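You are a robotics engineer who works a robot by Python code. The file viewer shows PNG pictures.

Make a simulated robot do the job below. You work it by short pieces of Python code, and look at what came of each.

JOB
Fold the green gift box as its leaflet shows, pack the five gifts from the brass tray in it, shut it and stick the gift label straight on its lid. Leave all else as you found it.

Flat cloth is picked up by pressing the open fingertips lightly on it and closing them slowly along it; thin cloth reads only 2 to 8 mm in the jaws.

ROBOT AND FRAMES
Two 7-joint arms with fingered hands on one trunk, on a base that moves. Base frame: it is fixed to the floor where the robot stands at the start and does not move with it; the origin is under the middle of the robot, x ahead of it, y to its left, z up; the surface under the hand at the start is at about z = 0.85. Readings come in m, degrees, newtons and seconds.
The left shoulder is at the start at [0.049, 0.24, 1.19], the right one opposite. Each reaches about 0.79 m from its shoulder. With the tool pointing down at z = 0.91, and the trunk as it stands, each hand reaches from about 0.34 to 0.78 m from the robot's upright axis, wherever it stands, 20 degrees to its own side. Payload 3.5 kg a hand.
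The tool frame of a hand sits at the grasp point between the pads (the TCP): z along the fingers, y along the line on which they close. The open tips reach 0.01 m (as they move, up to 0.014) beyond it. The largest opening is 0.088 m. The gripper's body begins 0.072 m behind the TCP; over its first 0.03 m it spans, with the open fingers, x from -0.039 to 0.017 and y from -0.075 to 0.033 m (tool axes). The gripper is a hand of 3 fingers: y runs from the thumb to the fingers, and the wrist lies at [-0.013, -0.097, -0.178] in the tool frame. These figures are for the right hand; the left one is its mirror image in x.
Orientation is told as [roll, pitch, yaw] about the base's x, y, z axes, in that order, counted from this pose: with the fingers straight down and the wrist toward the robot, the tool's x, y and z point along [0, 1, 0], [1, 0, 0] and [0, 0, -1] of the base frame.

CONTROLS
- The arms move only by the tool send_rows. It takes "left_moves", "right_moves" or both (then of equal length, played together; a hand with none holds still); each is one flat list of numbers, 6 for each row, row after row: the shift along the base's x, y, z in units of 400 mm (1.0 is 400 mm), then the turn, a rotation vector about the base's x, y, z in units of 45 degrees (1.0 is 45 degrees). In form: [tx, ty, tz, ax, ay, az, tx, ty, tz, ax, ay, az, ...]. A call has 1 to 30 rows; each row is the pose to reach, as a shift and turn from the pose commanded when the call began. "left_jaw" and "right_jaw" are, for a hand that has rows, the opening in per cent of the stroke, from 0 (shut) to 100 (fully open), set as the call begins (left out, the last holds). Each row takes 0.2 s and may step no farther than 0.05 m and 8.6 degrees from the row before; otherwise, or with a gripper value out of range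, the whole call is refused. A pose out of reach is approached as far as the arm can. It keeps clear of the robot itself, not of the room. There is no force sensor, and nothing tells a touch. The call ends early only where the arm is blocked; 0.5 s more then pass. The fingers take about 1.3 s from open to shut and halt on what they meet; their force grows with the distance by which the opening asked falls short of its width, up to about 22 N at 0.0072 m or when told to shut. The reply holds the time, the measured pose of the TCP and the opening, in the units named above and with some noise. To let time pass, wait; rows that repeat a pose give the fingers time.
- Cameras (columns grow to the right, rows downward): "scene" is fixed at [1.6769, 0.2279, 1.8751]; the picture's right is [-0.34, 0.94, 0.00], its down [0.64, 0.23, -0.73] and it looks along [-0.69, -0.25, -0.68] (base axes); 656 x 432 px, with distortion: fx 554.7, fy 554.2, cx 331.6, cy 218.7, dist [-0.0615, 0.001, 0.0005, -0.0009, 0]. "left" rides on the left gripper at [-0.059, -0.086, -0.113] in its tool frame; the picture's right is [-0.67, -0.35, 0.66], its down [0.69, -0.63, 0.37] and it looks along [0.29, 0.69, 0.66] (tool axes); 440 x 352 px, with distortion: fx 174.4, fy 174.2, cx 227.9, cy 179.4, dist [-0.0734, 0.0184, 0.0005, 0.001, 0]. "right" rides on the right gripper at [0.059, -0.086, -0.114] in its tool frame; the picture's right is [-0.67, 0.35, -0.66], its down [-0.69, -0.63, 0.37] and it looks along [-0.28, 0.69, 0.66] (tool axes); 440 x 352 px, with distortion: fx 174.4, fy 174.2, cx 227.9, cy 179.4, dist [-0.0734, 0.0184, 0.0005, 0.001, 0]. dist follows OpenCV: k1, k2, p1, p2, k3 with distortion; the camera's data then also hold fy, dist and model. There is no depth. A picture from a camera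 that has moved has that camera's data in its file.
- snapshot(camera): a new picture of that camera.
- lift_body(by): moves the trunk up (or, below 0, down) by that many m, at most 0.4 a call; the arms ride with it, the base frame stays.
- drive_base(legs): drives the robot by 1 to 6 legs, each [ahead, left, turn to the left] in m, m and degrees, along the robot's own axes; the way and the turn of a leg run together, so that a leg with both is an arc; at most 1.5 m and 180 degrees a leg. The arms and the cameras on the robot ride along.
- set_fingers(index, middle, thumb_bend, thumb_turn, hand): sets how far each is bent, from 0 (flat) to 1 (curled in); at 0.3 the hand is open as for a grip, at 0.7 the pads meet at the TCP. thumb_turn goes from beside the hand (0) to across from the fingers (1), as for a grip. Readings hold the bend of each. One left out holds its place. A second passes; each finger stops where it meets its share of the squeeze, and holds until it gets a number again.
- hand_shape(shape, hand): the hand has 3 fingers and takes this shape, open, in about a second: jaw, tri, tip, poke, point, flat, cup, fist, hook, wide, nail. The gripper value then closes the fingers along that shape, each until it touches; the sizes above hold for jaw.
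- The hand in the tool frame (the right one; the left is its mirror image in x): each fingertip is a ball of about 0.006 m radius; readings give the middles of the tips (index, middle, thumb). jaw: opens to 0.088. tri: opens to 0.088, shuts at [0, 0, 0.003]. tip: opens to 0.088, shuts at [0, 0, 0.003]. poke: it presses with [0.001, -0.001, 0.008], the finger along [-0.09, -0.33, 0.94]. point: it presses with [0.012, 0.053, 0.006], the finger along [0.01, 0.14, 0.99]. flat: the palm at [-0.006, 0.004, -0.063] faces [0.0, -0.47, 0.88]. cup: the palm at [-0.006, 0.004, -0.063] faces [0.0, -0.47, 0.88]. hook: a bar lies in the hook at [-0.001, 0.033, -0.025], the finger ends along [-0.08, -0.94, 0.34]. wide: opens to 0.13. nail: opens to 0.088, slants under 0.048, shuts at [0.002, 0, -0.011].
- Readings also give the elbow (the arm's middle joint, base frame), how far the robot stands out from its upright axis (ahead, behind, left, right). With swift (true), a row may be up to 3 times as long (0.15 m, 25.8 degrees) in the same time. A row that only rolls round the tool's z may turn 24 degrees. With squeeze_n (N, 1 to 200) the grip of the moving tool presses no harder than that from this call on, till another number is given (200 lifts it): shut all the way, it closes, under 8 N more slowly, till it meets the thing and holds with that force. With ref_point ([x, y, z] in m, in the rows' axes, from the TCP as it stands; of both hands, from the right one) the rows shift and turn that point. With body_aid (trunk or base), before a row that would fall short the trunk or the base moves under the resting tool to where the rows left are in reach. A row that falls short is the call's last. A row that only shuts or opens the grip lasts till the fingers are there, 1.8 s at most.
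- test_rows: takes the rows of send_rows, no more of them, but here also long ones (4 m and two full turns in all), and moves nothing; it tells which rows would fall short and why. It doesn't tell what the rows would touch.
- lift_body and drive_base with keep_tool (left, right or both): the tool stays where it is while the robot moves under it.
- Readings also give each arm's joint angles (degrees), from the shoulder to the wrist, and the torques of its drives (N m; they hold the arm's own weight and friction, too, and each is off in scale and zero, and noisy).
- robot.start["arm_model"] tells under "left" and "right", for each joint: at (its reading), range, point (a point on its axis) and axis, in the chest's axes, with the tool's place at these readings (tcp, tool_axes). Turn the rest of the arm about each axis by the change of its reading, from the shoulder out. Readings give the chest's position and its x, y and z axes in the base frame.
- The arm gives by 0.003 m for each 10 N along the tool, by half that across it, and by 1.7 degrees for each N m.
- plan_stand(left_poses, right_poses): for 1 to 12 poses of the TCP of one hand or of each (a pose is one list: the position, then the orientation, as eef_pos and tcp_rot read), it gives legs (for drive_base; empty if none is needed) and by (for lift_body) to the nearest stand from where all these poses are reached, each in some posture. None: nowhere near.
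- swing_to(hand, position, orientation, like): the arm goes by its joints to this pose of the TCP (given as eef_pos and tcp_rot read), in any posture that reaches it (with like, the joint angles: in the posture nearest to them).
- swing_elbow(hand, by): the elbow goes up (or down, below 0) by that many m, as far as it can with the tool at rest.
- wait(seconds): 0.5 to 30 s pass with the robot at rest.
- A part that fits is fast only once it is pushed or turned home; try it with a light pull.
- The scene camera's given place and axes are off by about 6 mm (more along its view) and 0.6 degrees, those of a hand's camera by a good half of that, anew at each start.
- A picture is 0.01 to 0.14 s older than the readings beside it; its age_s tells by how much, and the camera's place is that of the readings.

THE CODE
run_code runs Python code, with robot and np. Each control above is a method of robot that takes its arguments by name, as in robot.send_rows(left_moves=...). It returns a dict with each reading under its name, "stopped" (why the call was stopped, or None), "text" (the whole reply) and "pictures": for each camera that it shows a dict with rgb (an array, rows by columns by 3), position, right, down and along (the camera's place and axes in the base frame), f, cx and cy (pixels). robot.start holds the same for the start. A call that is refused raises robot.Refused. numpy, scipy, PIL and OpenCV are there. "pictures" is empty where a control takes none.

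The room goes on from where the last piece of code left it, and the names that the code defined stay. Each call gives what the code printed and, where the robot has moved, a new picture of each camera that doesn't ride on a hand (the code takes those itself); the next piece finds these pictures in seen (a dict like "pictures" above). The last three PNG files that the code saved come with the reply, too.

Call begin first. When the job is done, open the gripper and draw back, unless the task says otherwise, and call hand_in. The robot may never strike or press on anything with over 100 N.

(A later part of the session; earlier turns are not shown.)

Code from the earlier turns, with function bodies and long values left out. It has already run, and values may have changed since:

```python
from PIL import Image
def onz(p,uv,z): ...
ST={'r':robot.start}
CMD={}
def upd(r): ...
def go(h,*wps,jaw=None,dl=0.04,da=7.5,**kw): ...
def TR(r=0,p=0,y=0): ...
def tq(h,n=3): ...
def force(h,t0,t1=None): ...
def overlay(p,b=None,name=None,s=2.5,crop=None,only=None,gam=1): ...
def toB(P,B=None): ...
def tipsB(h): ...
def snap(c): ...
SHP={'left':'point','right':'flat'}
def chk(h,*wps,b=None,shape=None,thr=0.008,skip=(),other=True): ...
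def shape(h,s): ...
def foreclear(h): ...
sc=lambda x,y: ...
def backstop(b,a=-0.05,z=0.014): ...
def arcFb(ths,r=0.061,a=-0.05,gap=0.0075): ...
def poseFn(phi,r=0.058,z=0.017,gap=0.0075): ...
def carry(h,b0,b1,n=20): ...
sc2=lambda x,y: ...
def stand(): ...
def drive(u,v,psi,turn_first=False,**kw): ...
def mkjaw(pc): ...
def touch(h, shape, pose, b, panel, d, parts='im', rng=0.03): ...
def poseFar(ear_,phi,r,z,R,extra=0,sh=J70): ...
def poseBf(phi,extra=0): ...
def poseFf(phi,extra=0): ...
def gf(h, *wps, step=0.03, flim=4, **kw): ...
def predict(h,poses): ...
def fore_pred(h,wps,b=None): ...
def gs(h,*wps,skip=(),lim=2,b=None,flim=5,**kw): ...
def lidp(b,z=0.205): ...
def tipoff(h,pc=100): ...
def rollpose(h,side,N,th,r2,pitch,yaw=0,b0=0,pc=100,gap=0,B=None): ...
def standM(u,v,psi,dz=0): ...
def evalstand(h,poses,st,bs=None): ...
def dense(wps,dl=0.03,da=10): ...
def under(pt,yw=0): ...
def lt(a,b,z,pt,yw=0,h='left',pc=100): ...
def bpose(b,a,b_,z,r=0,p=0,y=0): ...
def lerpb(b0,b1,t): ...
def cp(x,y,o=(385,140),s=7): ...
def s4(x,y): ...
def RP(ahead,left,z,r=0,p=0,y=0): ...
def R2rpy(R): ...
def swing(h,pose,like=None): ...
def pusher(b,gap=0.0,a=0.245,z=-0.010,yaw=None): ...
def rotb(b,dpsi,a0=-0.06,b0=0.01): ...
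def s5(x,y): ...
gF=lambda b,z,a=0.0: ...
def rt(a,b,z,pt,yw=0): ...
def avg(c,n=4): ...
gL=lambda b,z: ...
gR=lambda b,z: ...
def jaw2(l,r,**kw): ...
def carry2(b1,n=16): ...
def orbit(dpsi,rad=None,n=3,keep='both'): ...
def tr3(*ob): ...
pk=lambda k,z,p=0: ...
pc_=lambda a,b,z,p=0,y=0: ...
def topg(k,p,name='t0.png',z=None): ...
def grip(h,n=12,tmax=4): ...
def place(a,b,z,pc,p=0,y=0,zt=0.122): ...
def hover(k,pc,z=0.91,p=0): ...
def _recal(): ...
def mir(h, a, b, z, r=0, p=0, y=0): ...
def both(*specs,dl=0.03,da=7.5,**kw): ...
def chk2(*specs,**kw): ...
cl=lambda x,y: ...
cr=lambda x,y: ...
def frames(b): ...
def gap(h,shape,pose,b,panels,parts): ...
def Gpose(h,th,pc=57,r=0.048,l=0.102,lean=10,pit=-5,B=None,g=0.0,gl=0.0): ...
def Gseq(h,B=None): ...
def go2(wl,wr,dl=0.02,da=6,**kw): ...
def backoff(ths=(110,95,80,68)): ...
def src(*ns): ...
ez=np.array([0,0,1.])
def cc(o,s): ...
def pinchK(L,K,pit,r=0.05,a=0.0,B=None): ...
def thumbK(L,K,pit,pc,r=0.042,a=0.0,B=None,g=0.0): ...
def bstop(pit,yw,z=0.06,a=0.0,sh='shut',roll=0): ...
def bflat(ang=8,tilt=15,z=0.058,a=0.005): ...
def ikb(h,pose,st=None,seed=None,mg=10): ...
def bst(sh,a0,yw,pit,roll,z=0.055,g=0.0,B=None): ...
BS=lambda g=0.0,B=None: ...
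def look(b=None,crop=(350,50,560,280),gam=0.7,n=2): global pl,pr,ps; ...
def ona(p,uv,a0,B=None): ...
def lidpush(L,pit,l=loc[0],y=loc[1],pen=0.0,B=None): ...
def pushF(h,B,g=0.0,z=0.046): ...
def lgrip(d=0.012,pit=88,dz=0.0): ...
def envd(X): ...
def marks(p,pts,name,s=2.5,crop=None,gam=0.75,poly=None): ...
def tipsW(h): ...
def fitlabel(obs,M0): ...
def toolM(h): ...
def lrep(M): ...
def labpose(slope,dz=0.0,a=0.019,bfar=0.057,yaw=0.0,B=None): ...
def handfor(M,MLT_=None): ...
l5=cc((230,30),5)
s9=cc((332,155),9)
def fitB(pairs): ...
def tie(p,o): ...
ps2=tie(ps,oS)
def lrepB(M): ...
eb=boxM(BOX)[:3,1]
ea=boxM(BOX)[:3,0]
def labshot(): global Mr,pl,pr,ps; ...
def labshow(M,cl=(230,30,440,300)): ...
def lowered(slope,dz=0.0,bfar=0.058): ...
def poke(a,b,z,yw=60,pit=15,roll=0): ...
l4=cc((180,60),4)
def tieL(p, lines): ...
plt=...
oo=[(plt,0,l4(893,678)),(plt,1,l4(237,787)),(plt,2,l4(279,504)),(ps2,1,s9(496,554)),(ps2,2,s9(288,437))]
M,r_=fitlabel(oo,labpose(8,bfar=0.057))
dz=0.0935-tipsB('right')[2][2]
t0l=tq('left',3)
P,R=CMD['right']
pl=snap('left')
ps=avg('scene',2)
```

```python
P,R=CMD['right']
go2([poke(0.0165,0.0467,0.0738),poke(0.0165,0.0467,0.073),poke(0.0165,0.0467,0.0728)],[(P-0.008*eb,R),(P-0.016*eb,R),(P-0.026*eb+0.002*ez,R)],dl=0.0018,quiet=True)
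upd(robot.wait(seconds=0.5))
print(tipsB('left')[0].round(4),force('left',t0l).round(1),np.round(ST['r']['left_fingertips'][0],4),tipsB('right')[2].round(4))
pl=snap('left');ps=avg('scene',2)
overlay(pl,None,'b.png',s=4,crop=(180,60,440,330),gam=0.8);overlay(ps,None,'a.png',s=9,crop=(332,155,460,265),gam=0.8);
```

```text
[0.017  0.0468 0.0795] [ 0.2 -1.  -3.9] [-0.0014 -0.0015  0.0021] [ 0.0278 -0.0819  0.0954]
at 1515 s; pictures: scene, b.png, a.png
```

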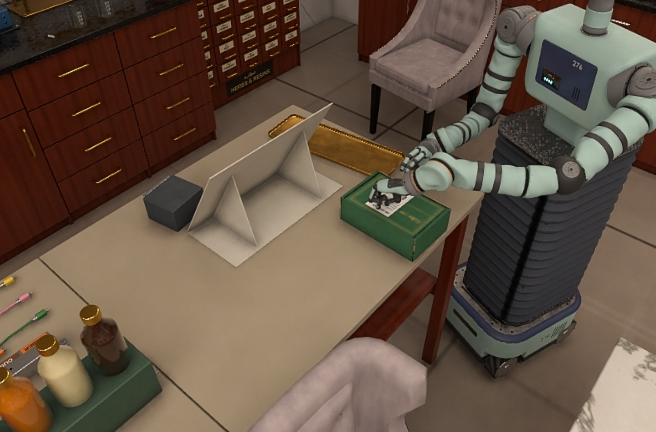

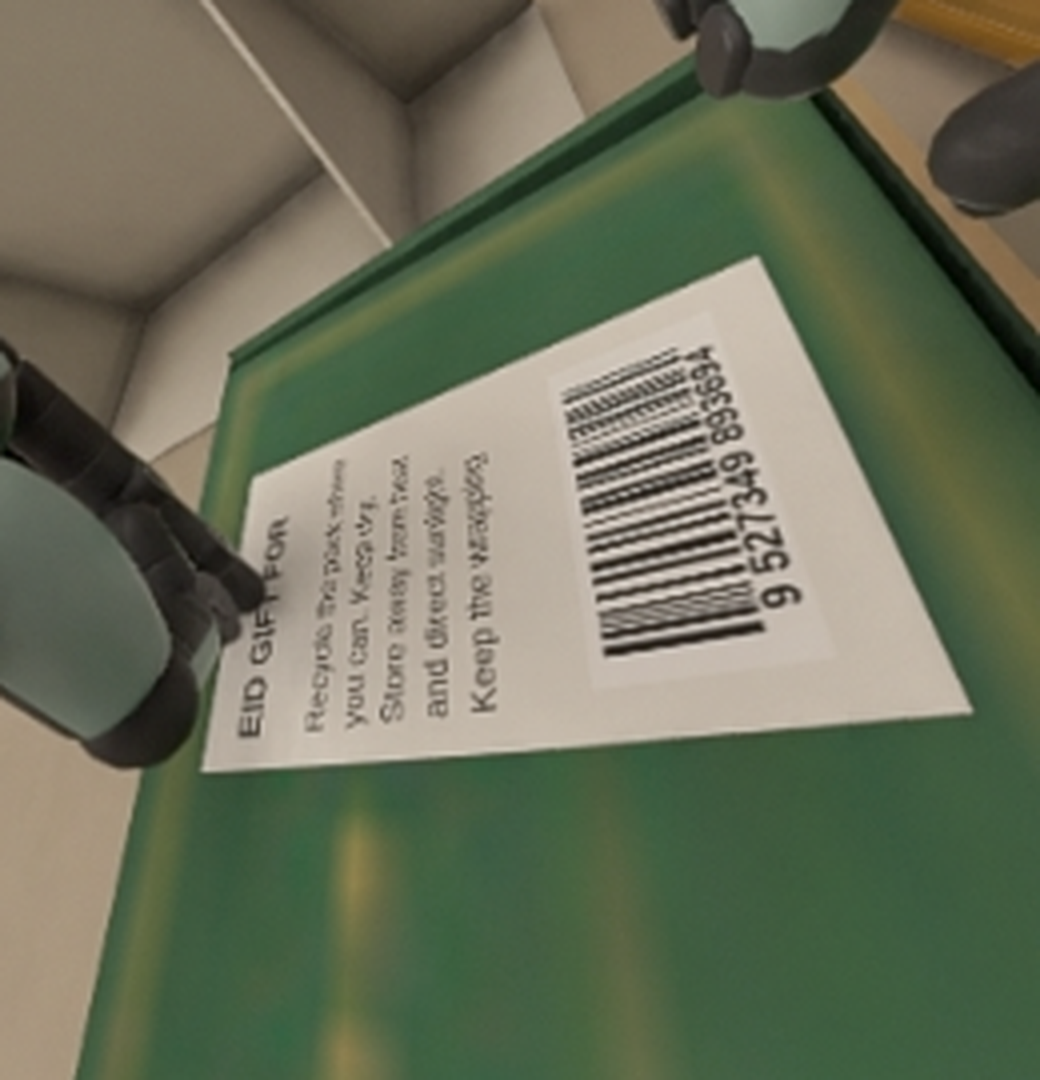

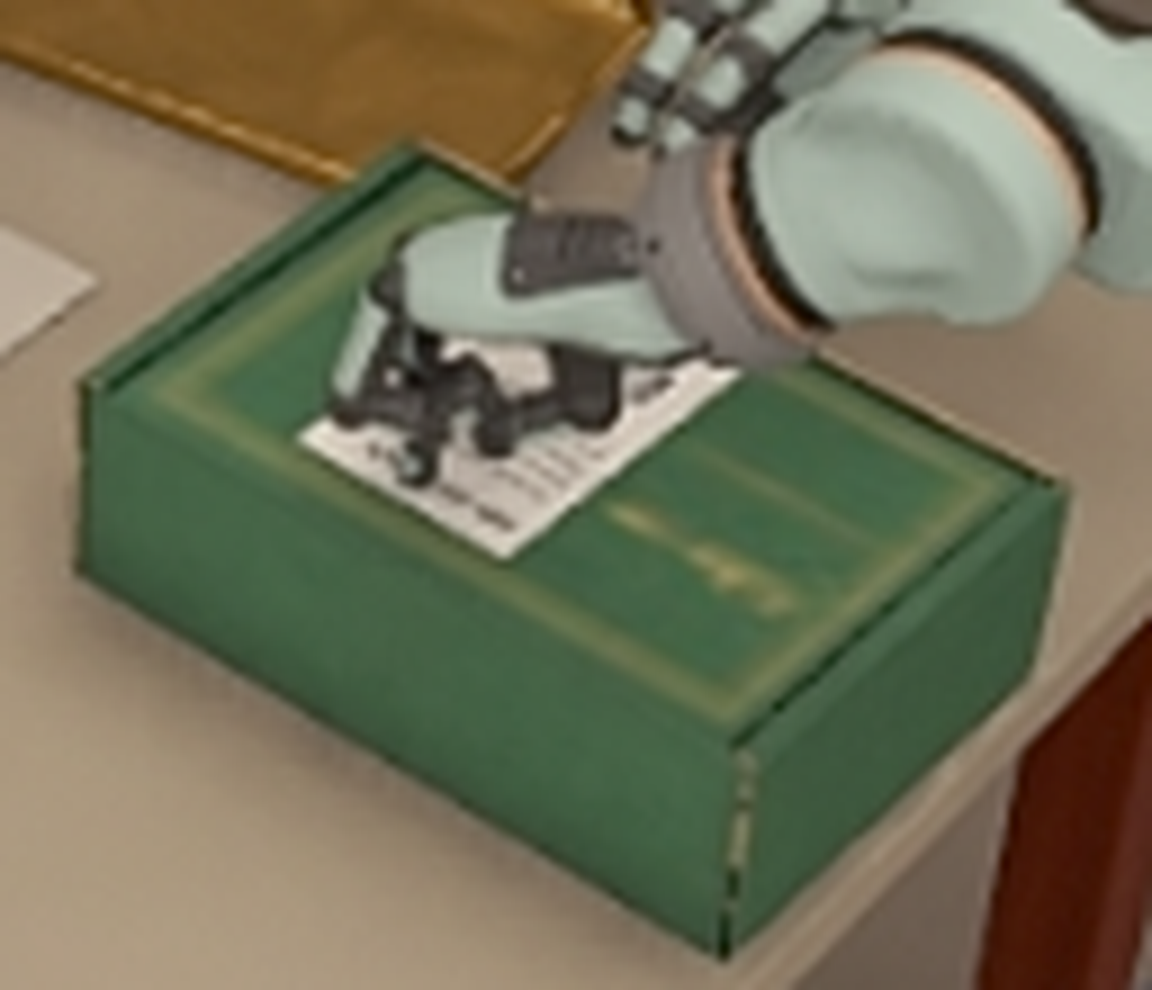

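```python
P,R=CMD['right'];SHP['right']=mkjaw(40)
w=[(P-0.02*eb+0.03*ez,R),(P-0.06*eb+0.09*ez+0.03*ea,TR(0,-50,0))]
print(chk('right',*w),fore_pred('right',w))
go('right',*w,dl=0.02,da=4)
gs('left',poke(0.0165,0.0467,0.10),poke(-0.10,0.035,0.16,70,5),skip=(('i','L'),))
upd(robot.wait(seconds=0.5))
pl=avg('left',2);ps=avg('scene',3)
overlay(pl,None,'b.png',s=5,crop=(230,30,440,300),gam=0.8);overlay(ps,None,'a.png',s=9,crop=(332,155,460,265),gam=0.8);
```

```text
{} ({}, array([0.02, 0.29, 0.93]), array([ 10., -22.,   5., 130.,  40., -66., -19.]))
right uvz [0.4121 0.1612 1.0499] rpy [  0.2 -50.    0.1] w 0.0213 err [ 0.3  0.1 -0.9] q [ 13  15 -14 130  21 -53  25] elb [-0.02  0.11  0.92]
left uvz [0.5972 0.3086 1.0212] rpy [  0.   -5.  -71.9] w 0.0 err [ 0.4 -2.3 -0. ] q [ 67  38 -43  74  95 -74   9] elb [0.41 0.65 1.13]
at 1520 s; pictures: scene, b.png, a.png
```

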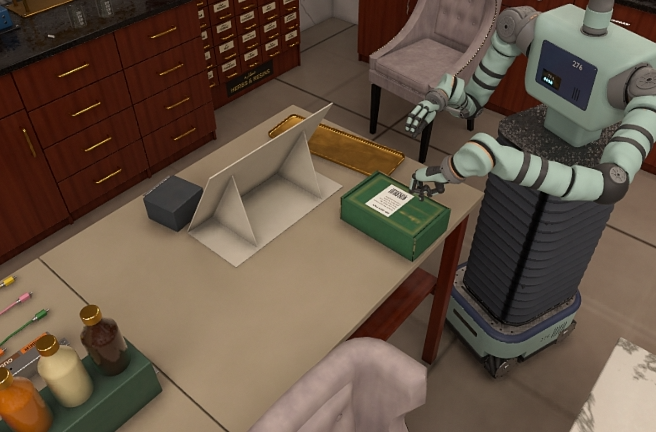

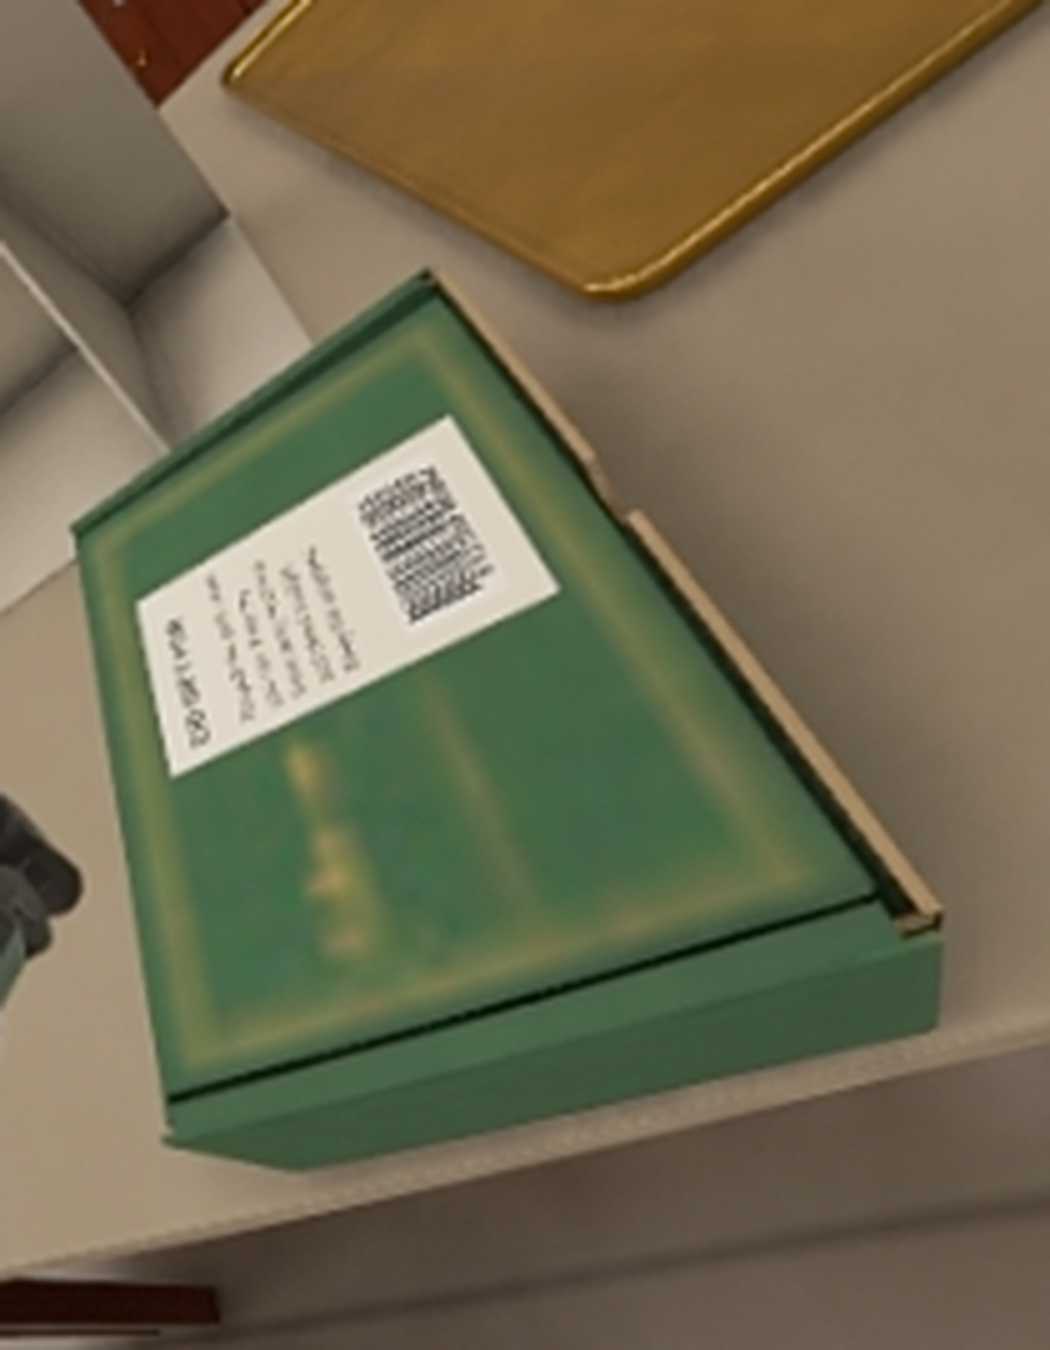

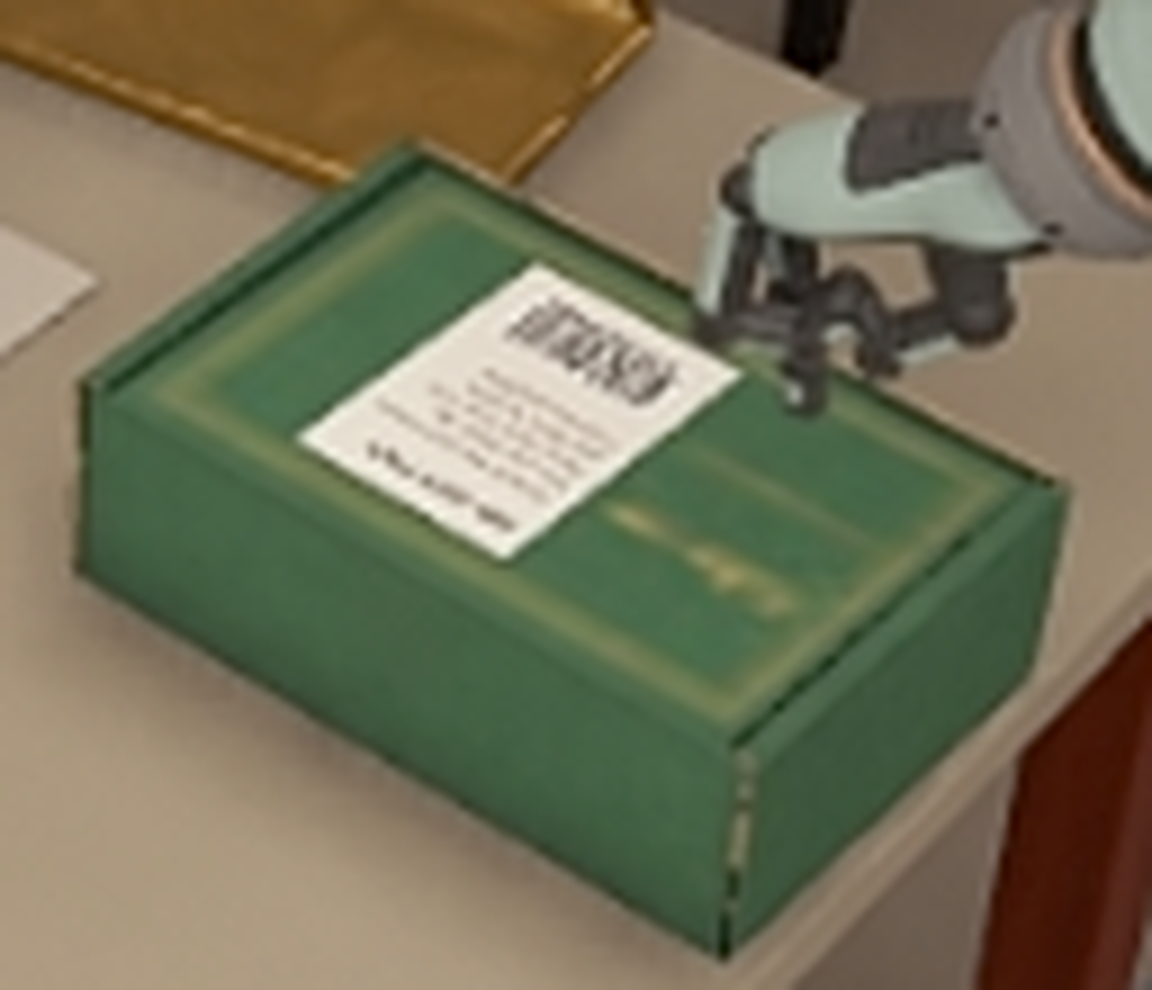

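```python
def rel(p,boxc,labc,z=0.853+0.0765):
    Bq_=np.array([toB(onz(p,np.array(x)-0.5,z))[:2] for x in boxc]);Lq=np.array([toB(onz(p,np.array(x)-0.5,z-0.001))[:2] for x in labc])
    def ang(Q):  # corners: front-left, back-left, back-right, front-right
        ex=(Q[3]-Q[0])+(Q[2]-Q[1]);ey=(Q[1]-Q[0])+(Q[2]-Q[3])
        return np.degrees(np.arctan2(ex[1],ex[0])),np.degrees(np.arctan2(-ey[0],ey[1])),np.linalg.norm(ex)/2,np.linalg.norm(ey)/2
    print('box',np.round(ang(Bq_),3),'label',np.round(ang(Lq),3),'offset',(Lq.mean(0)-Bq_.mean(0)).round(4))
rel(pl,[l5(*x) for x in ((945,918),(163,1136),(70,524),(432,266))],[l5(*x) for x in ((561,590),(171,778),(136,603),(450,413))])
rel(ps,[s9(*x) for x in ((1070,486),(752,758),(82,382),(405,142))],[s9(*x) for x in ((743,374),(503,561),(295,438),(536,261))])
```

```text
box [ 0.086 -0.25   0.238  0.156] label [-0.607 -1.923  0.076  0.114] offset [ 0.0171 -0.0004]
box [ 0.632 -0.497  0.239  0.152] label [-1.007 -1.4    0.077  0.112] offset [ 0.018  -0.0005]
at 1520 s; pictures: none, as the robot has not moved
```

```python
def press(a,b,F=8,zmin=None,dwell=1.0):
    zs=0.0745-(0.057-b)*0.025
    go('left',poke(a-0.0015,b,zs+0.014),poke(a-0.0015,b,zs+0.003),dl=0.012,quiet=True)
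    upd(robot.wait(seconds=0.5));t0=tq('left',3);z=zs;log=[]
    while True:
        go('left',poke(a-0.0015,b,z),dl=0.003,quiet=True);f=force('left',t0)[2];log.append(round(float(f),1))
        if f<-F or z<=(zmin or zs-0.007):break
        z-=0.0012
    upd(robot.wait(seconds=dwell));print((a,b),'z',round(z,4),log,tipsB('left')[0].round(4))
    go('left',poke(a-0.0015,b,zs+0.014),dl=0.006,quiet=True)
gs('left',poke(0.0,0.02,0.12),poke(0.016,0.0,0.10))
press(0.0175,0.0,dwell=2)
pl=snap('left');overlay(pl,None,'b.png',s=2.5,gam=0.8);
```

```text
left uvz [0.5558 0.195  0.9609] rpy [  0.1 -14.8 -62. ] w 0.0 err [-1.6 -1.9 -0.3] q [ 63  23 -48  73  61 -55  28] elb [0.39 0.59 1.09]
(0.0175, 0.0) z 0.0683 [0.5, 0.1, -5.7, -6.9, -10.1] [0.0183 0.0001 0.0779]
at 1530 s; pictures: scene, b.png
```

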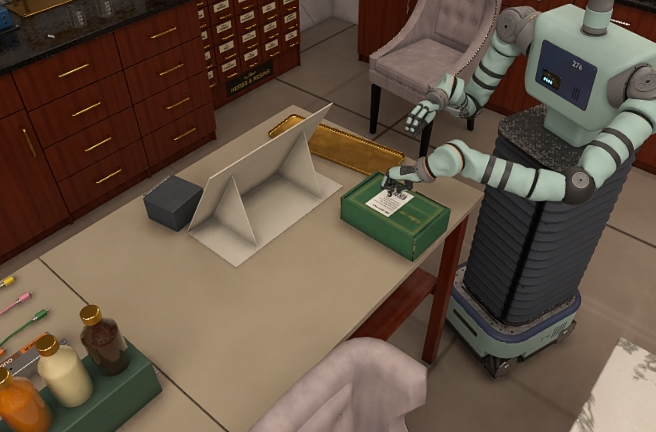

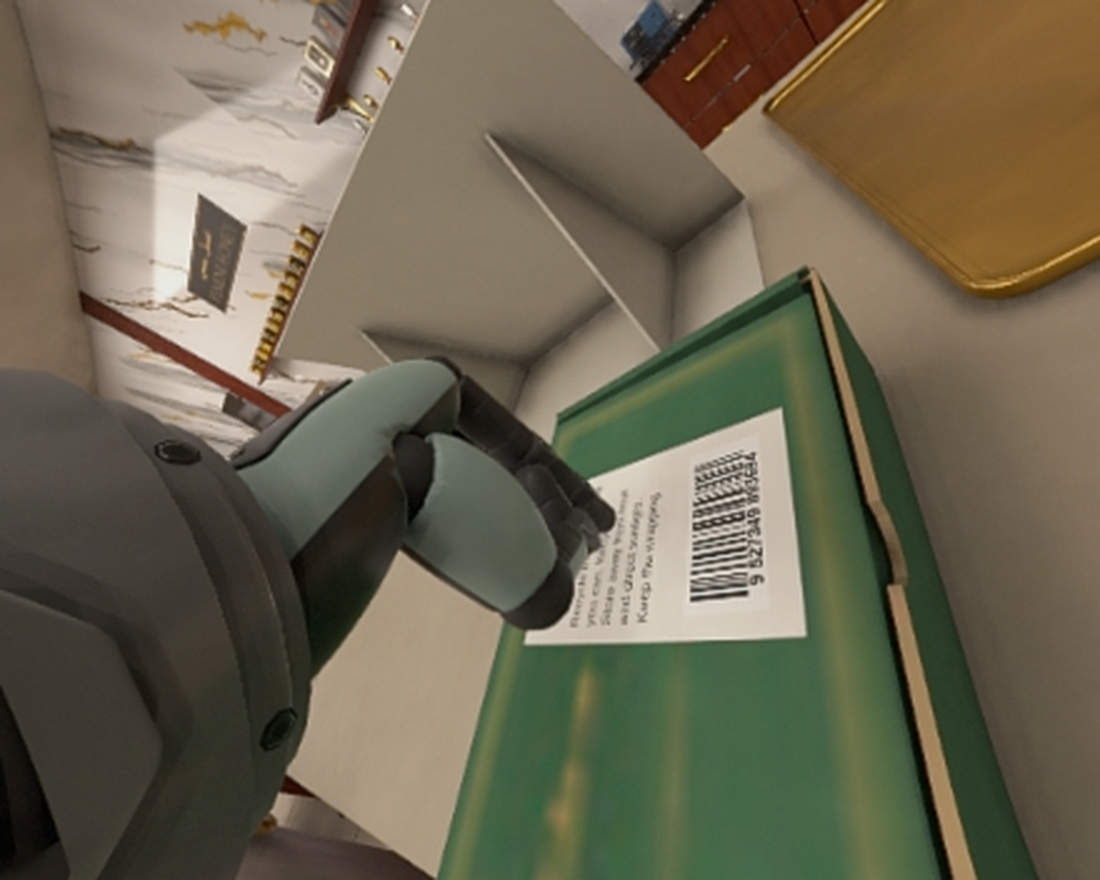

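```python
for a,b_ in ((-0.008,0.044),(0.0175,0.03),(0.044,0.044),(0.044,0.0),(0.043,-0.044),(0.0175,-0.032),(-0.009,-0.044),(-0.009,0.0)):
    press(a,b_,F=5.5,dwell=0.8)
gs('left',poke(-0.02,0.0,0.12),poke(-0.10,0.035,0.16,70,5))
upd(robot.wait(seconds=0.5))
pl=avg('left',2);ps=avg('scene',3)
overlay(pl,None,'b.png',s=5,crop=(230,30,440,300),gam=0.8);overlay(ps,None,'a.png',s=9,crop=(332,155,460,265),gam=0.8);
```

```text
(-0.008, 0.044) z 0.0706 [-0.1, -1.3, -4.6, -6.5] [-0.0073  0.0436  0.0787]
(0.0175, 0.03) z 0.0702 [-1.3, 0.2, -4.8, -9.3] [0.019  0.0317 0.0782]
(0.044, 0.044) z 0.0706 [0.9, 0.6, -5.2, -6.0] [0.0439 0.0446 0.079 ]
(0.044, 0.0) z 0.0683 [1.9, -0.6, -4.1, -5.5, -11.1] [ 0.0446 -0.0001  0.0775]
(0.043, -0.044) z 0.0684 [-1.2, -1.2, -5.3, -7.7] [ 0.0431 -0.0434  0.0763]
(0.0175, -0.032) z 0.0687 [-1.3, -0.3, -3.0, -7.9] [ 0.0186 -0.033   0.0758]
(-0.009, -0.044) z 0.0684 [-0.4, -2.5, -3.4, -8.3] [-0.0101 -0.045   0.0786]
(-0.009, 0.0) z 0.0707 [1.3, -2.8, -6.4] [-0.0062 -0.0009  0.0778]
left uvz [0.5965 0.3091 1.0214] rpy [  0.   -5.2 -72.2] w 0.0 err [-0.2 -1.7  0.2] q [ 68  40 -45  75  97 -72   8] elb [0.41 0.66 1.14]
at 1590 s; pictures: scene, b.png, a.png
```

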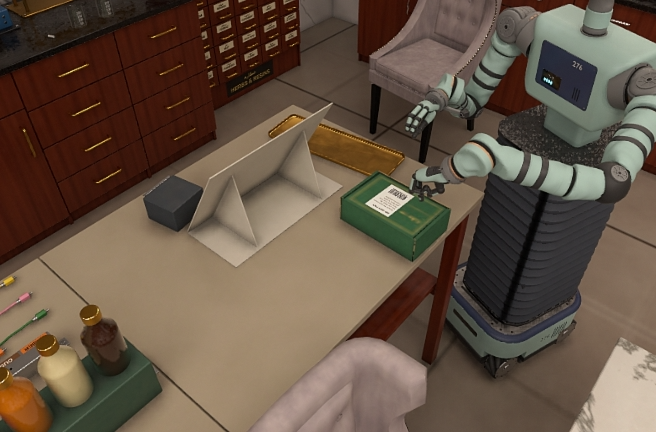

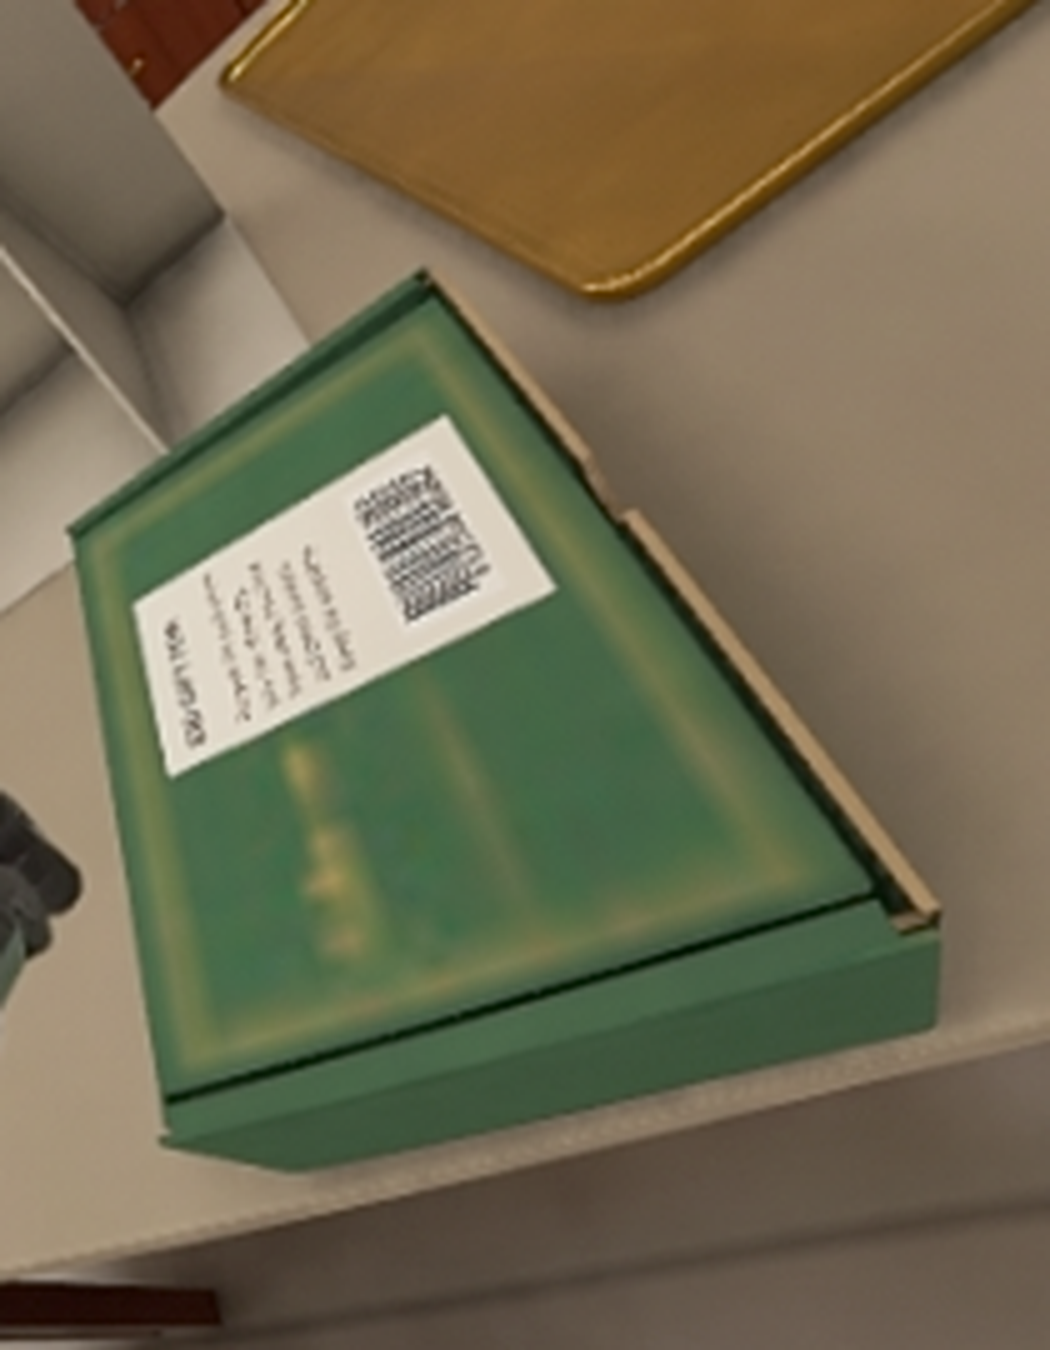

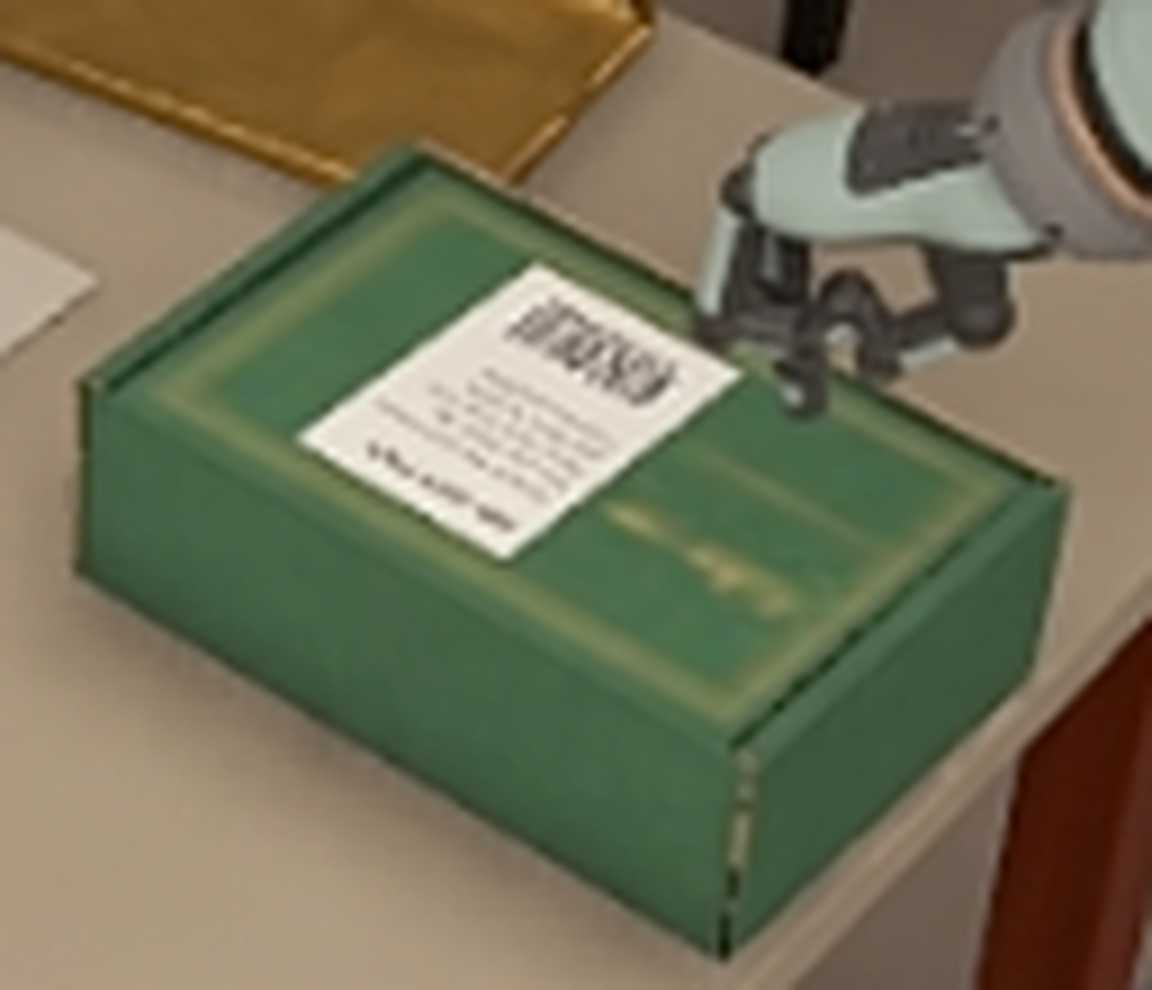

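```python
ps0=ps
gs('left',poke(0.0,0.02,0.12),poke(0.005,0.01,0.09),quiet=True)
go('left',poke(0.005,0.01,0.077),dl=0.004,quiet=True);upd(robot.wait(seconds=0.5));t0=tq('left',3)
go('left',poke(0.005,0.01,0.0712),dl=0.002,quiet=True);print(force('left',t0).round(1),tipsB('left')[0].round(4))
go('left',poke(0.017,0.01,0.0712),dl=0.0015,quiet=True);print(force('left',t0).round(1),tipsB('left')[0].round(4))
go('left',poke(0.017,0.01,0.09),dl=0.004,quiet=True)
gs('left',poke(-0.02,0.0,0.12),poke(-0.10,0.035,0.16,70,5),quiet=True)
upd(robot.wait(seconds=0.5))
pl=avg('left',2);ps=avg('scene',3)
overlay(pl,None,'b.png',s=5,crop=(230,30,440,300),gam=0.8);overlay(ps,None,'a.png',s=9,crop=(332,155,460,265),gam=0.8);
```

```text
[ 2.5 -2.2 -6.8] [0.0063 0.0085 0.0791]
[ 2.3 -4.3 -6. ] [0.0195 0.0139 0.0772]
at 1601 s; pictures: scene, b.png, a.png
```

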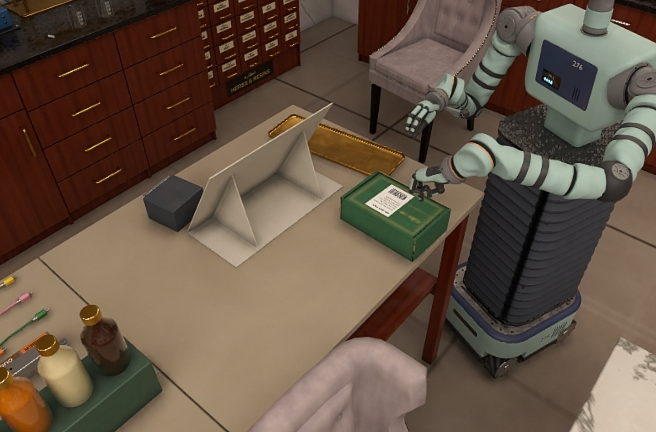

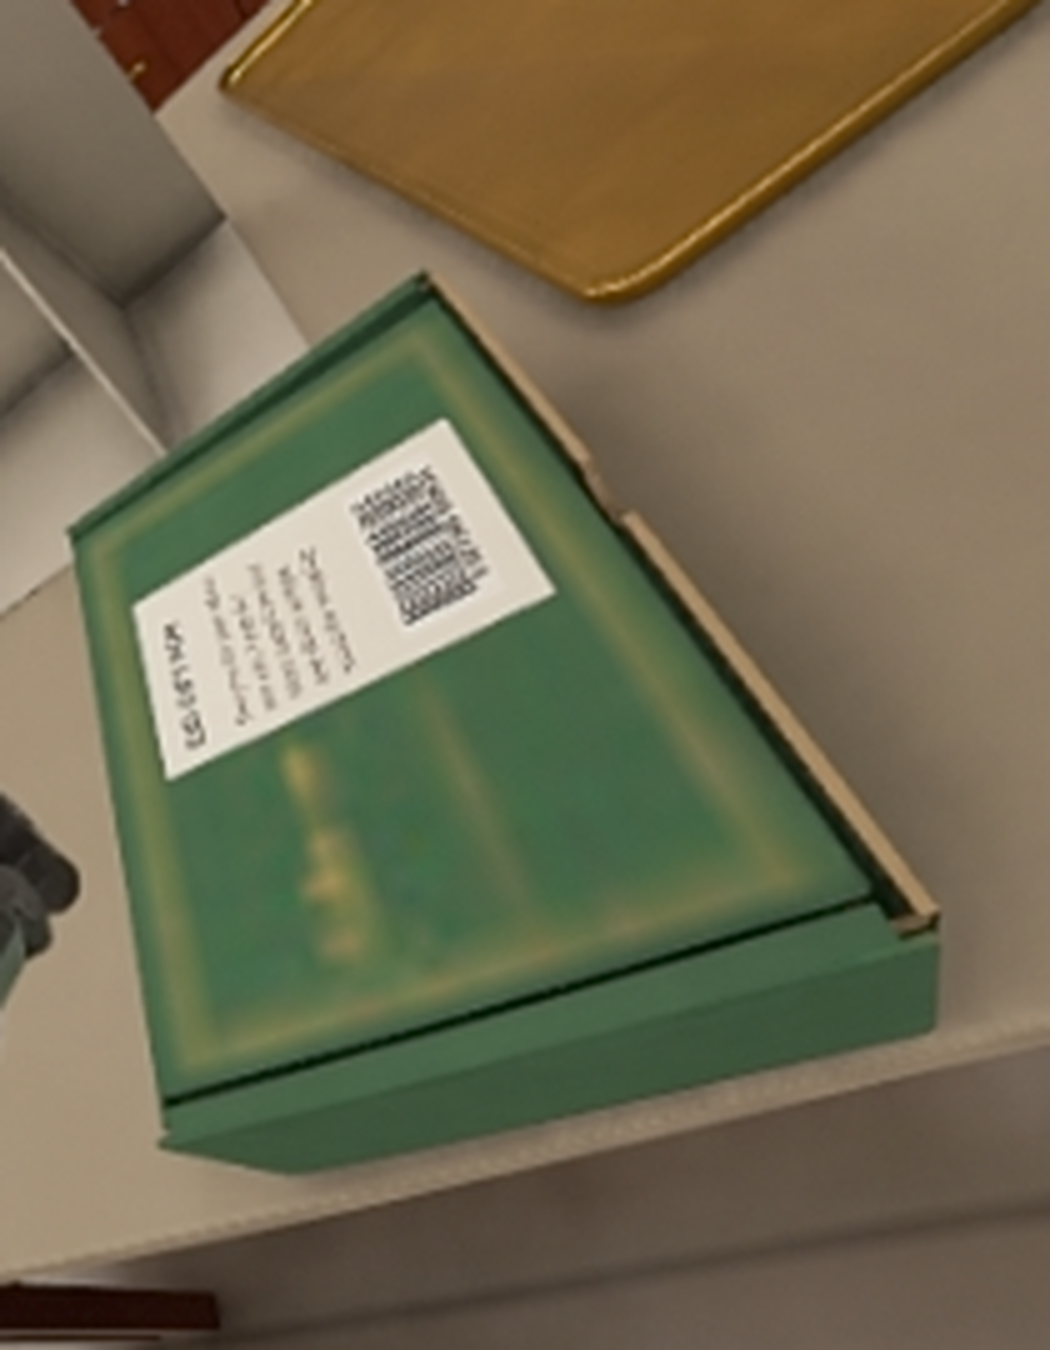

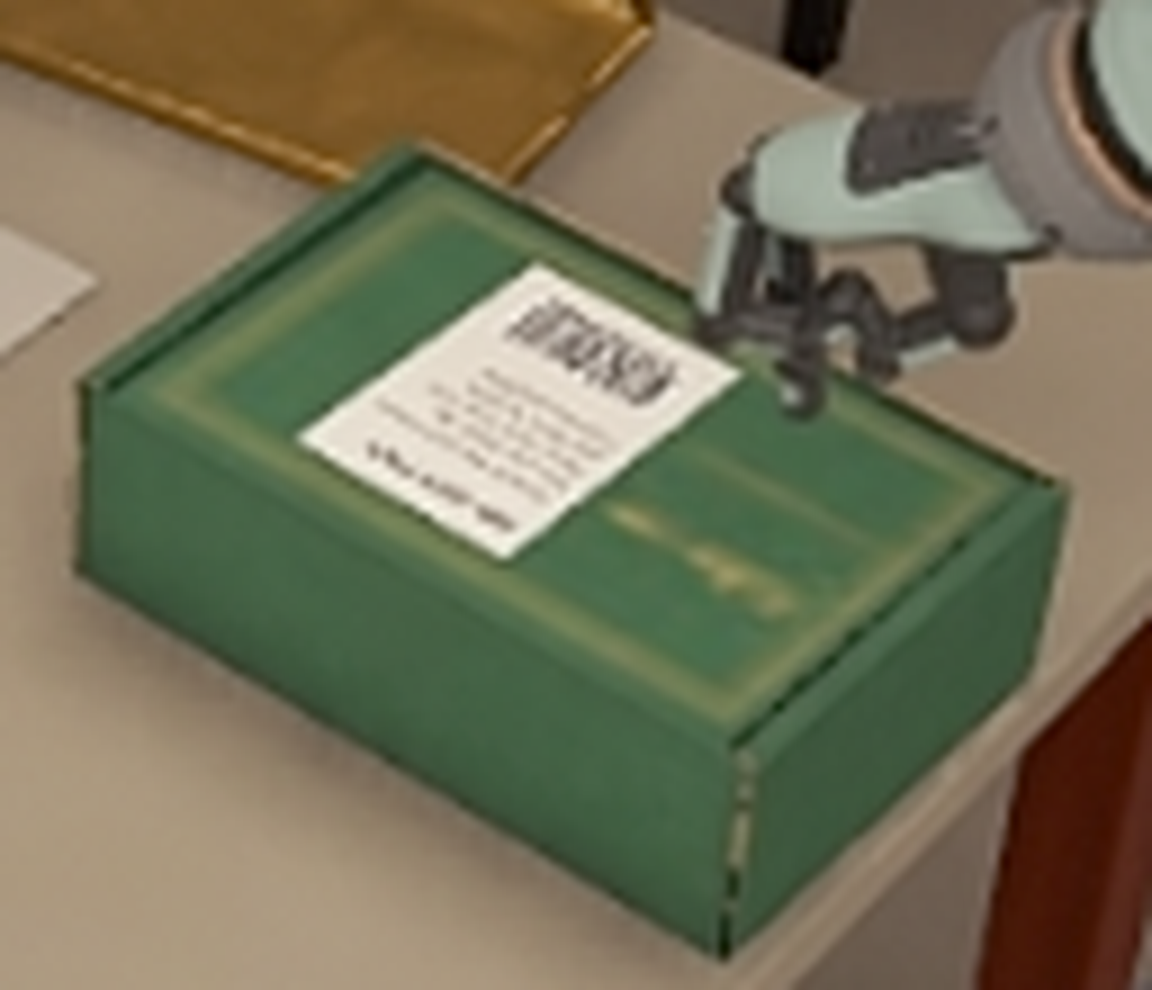

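```python
wl=[(CMD['left'][0]+0.06*ez,CMD['left'][1]),RP(0.48,0.2,1.1,0,-30,-15)]
gs('left',*wl)
wr=[(CMD['right'][0]+0.06*ez,CMD['right'][1])];gs('right',*wr)
shape('left','jaw');shape('right','jaw');jaw2(100,100)
drive(-0.2,0.42,-15)
upd(robot.wait(seconds=10))
ps=avg('scene',3);p0=robot.start['pictures']['scene']
Image.fromarray(np.vstack([np.array(overlay(p,None,None,s=1.8,gam=0.8)) for p in (p0,ps)])).save('a.png')
overlay(ps,None,'b.png',s=9,crop=(332,155,460,265),gam=0.8)
print(ST['r']['left_width'],ST['r']['right_width'])
```

```text
left uvz [0.5107 0.4523 1.0994] rpy [  0.  -30.2 -36.1] w 0.0 err [ 0.6 -1.5 -0.6] q [ 40  72 -30 136  50 -73  81] elb [0.34 0.85 1.15]
right uvz [0.4121 0.1613 1.1103] rpy [  0.7 -49.7  -0.1] w 0.0213 err [ 0.2  0.2 -0.5] q [ 22  14 -11 134  29 -69  31] elb [0.03 0.1  0.94]
drive None [ -0.201   0.415 -14.8  ]
left uvz [0.3182 0.4873 1.1002] rpy [  0. -30. -30.] w 0.0852 err [0. 0. 0.] q [ 40  72 -30 136  49 -72  81] elb [0.11 0.86 1.15]
right uvz [0.2517 0.1872 1.1096] rpy [  0.6 -49.7   6. ] w 0.0875 err [0. 0. 0.] q [ 22  14 -11 134  29 -69  31] elb [-0.12  0.09  0.94]
0.0852 0.0875
at 1621 s; pictures: scene, a.png, b.png
```

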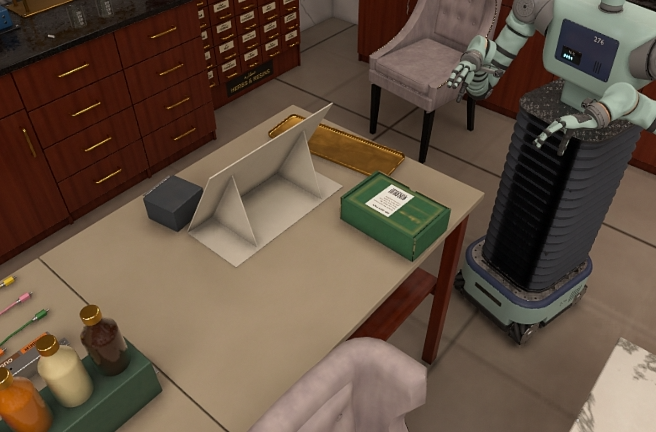

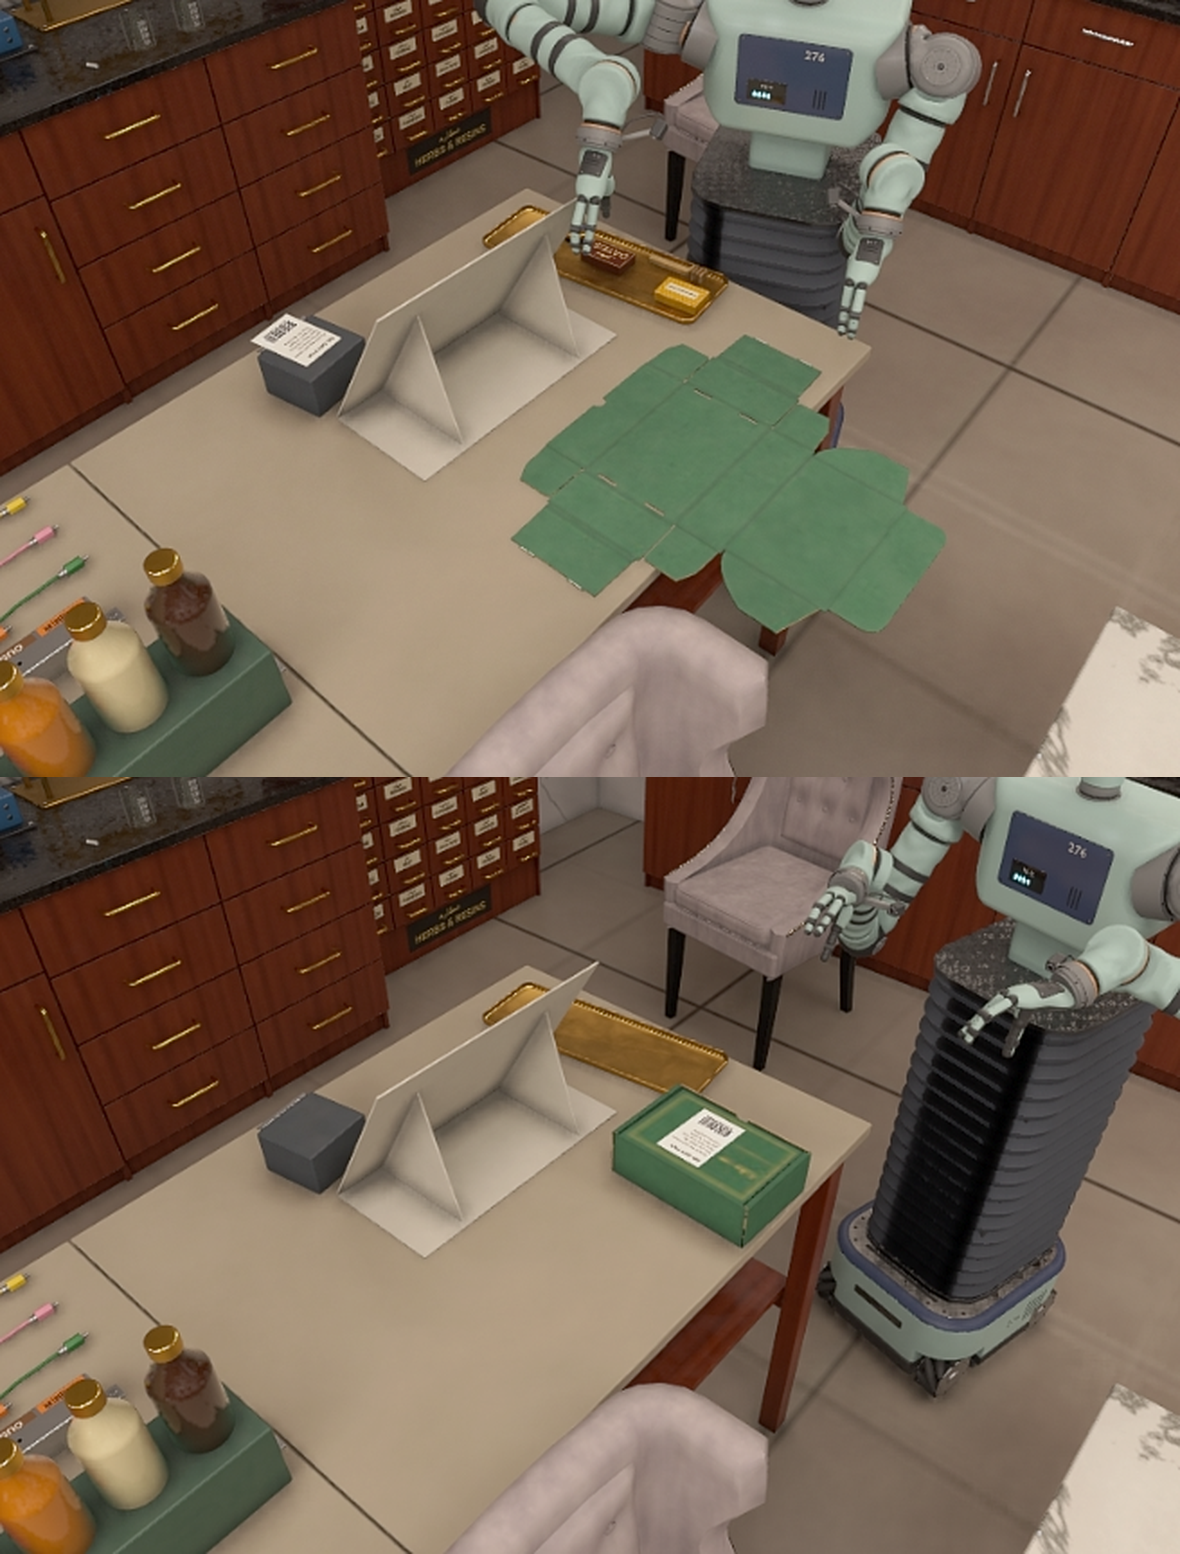

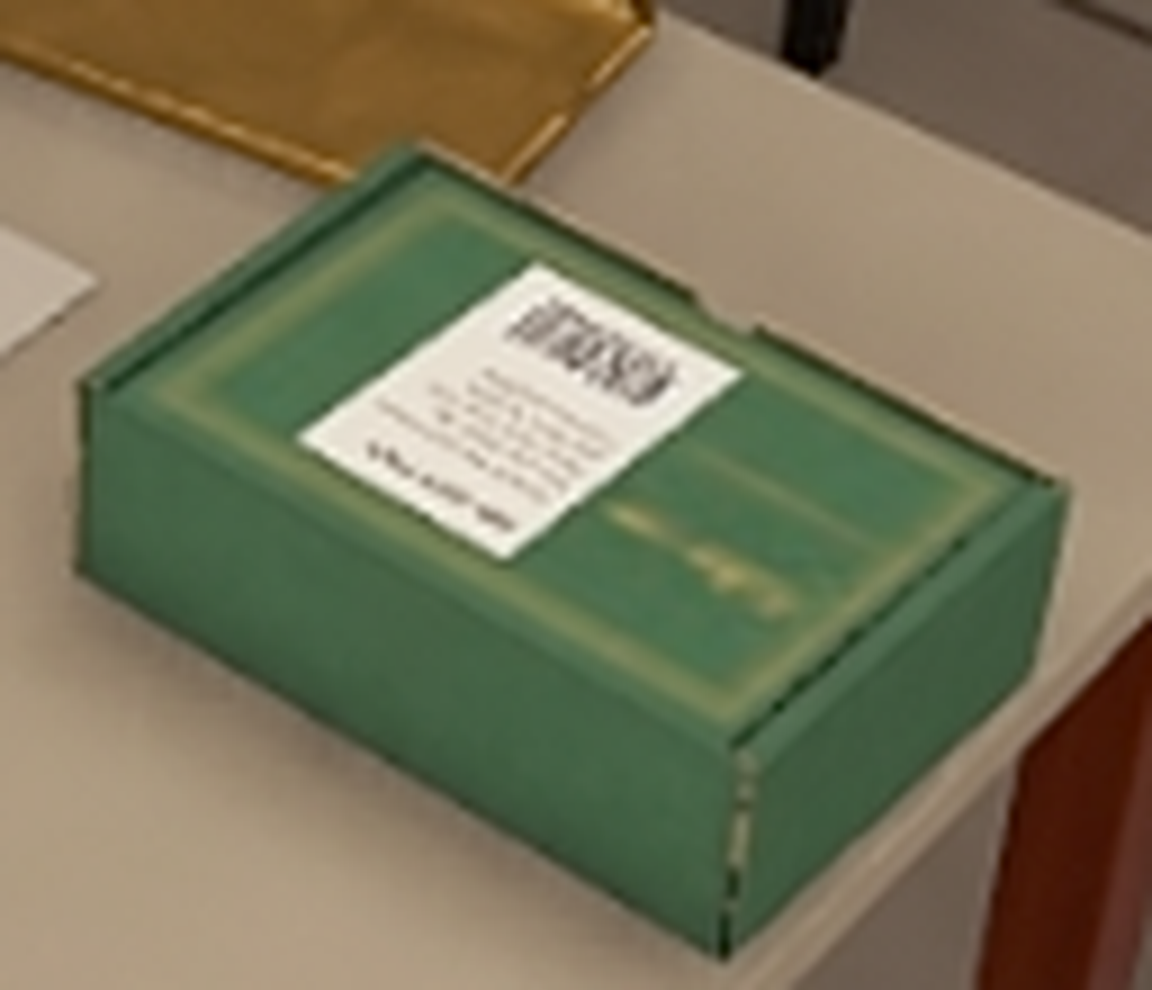

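Request:
hand_in()

```text
Handed in.
```

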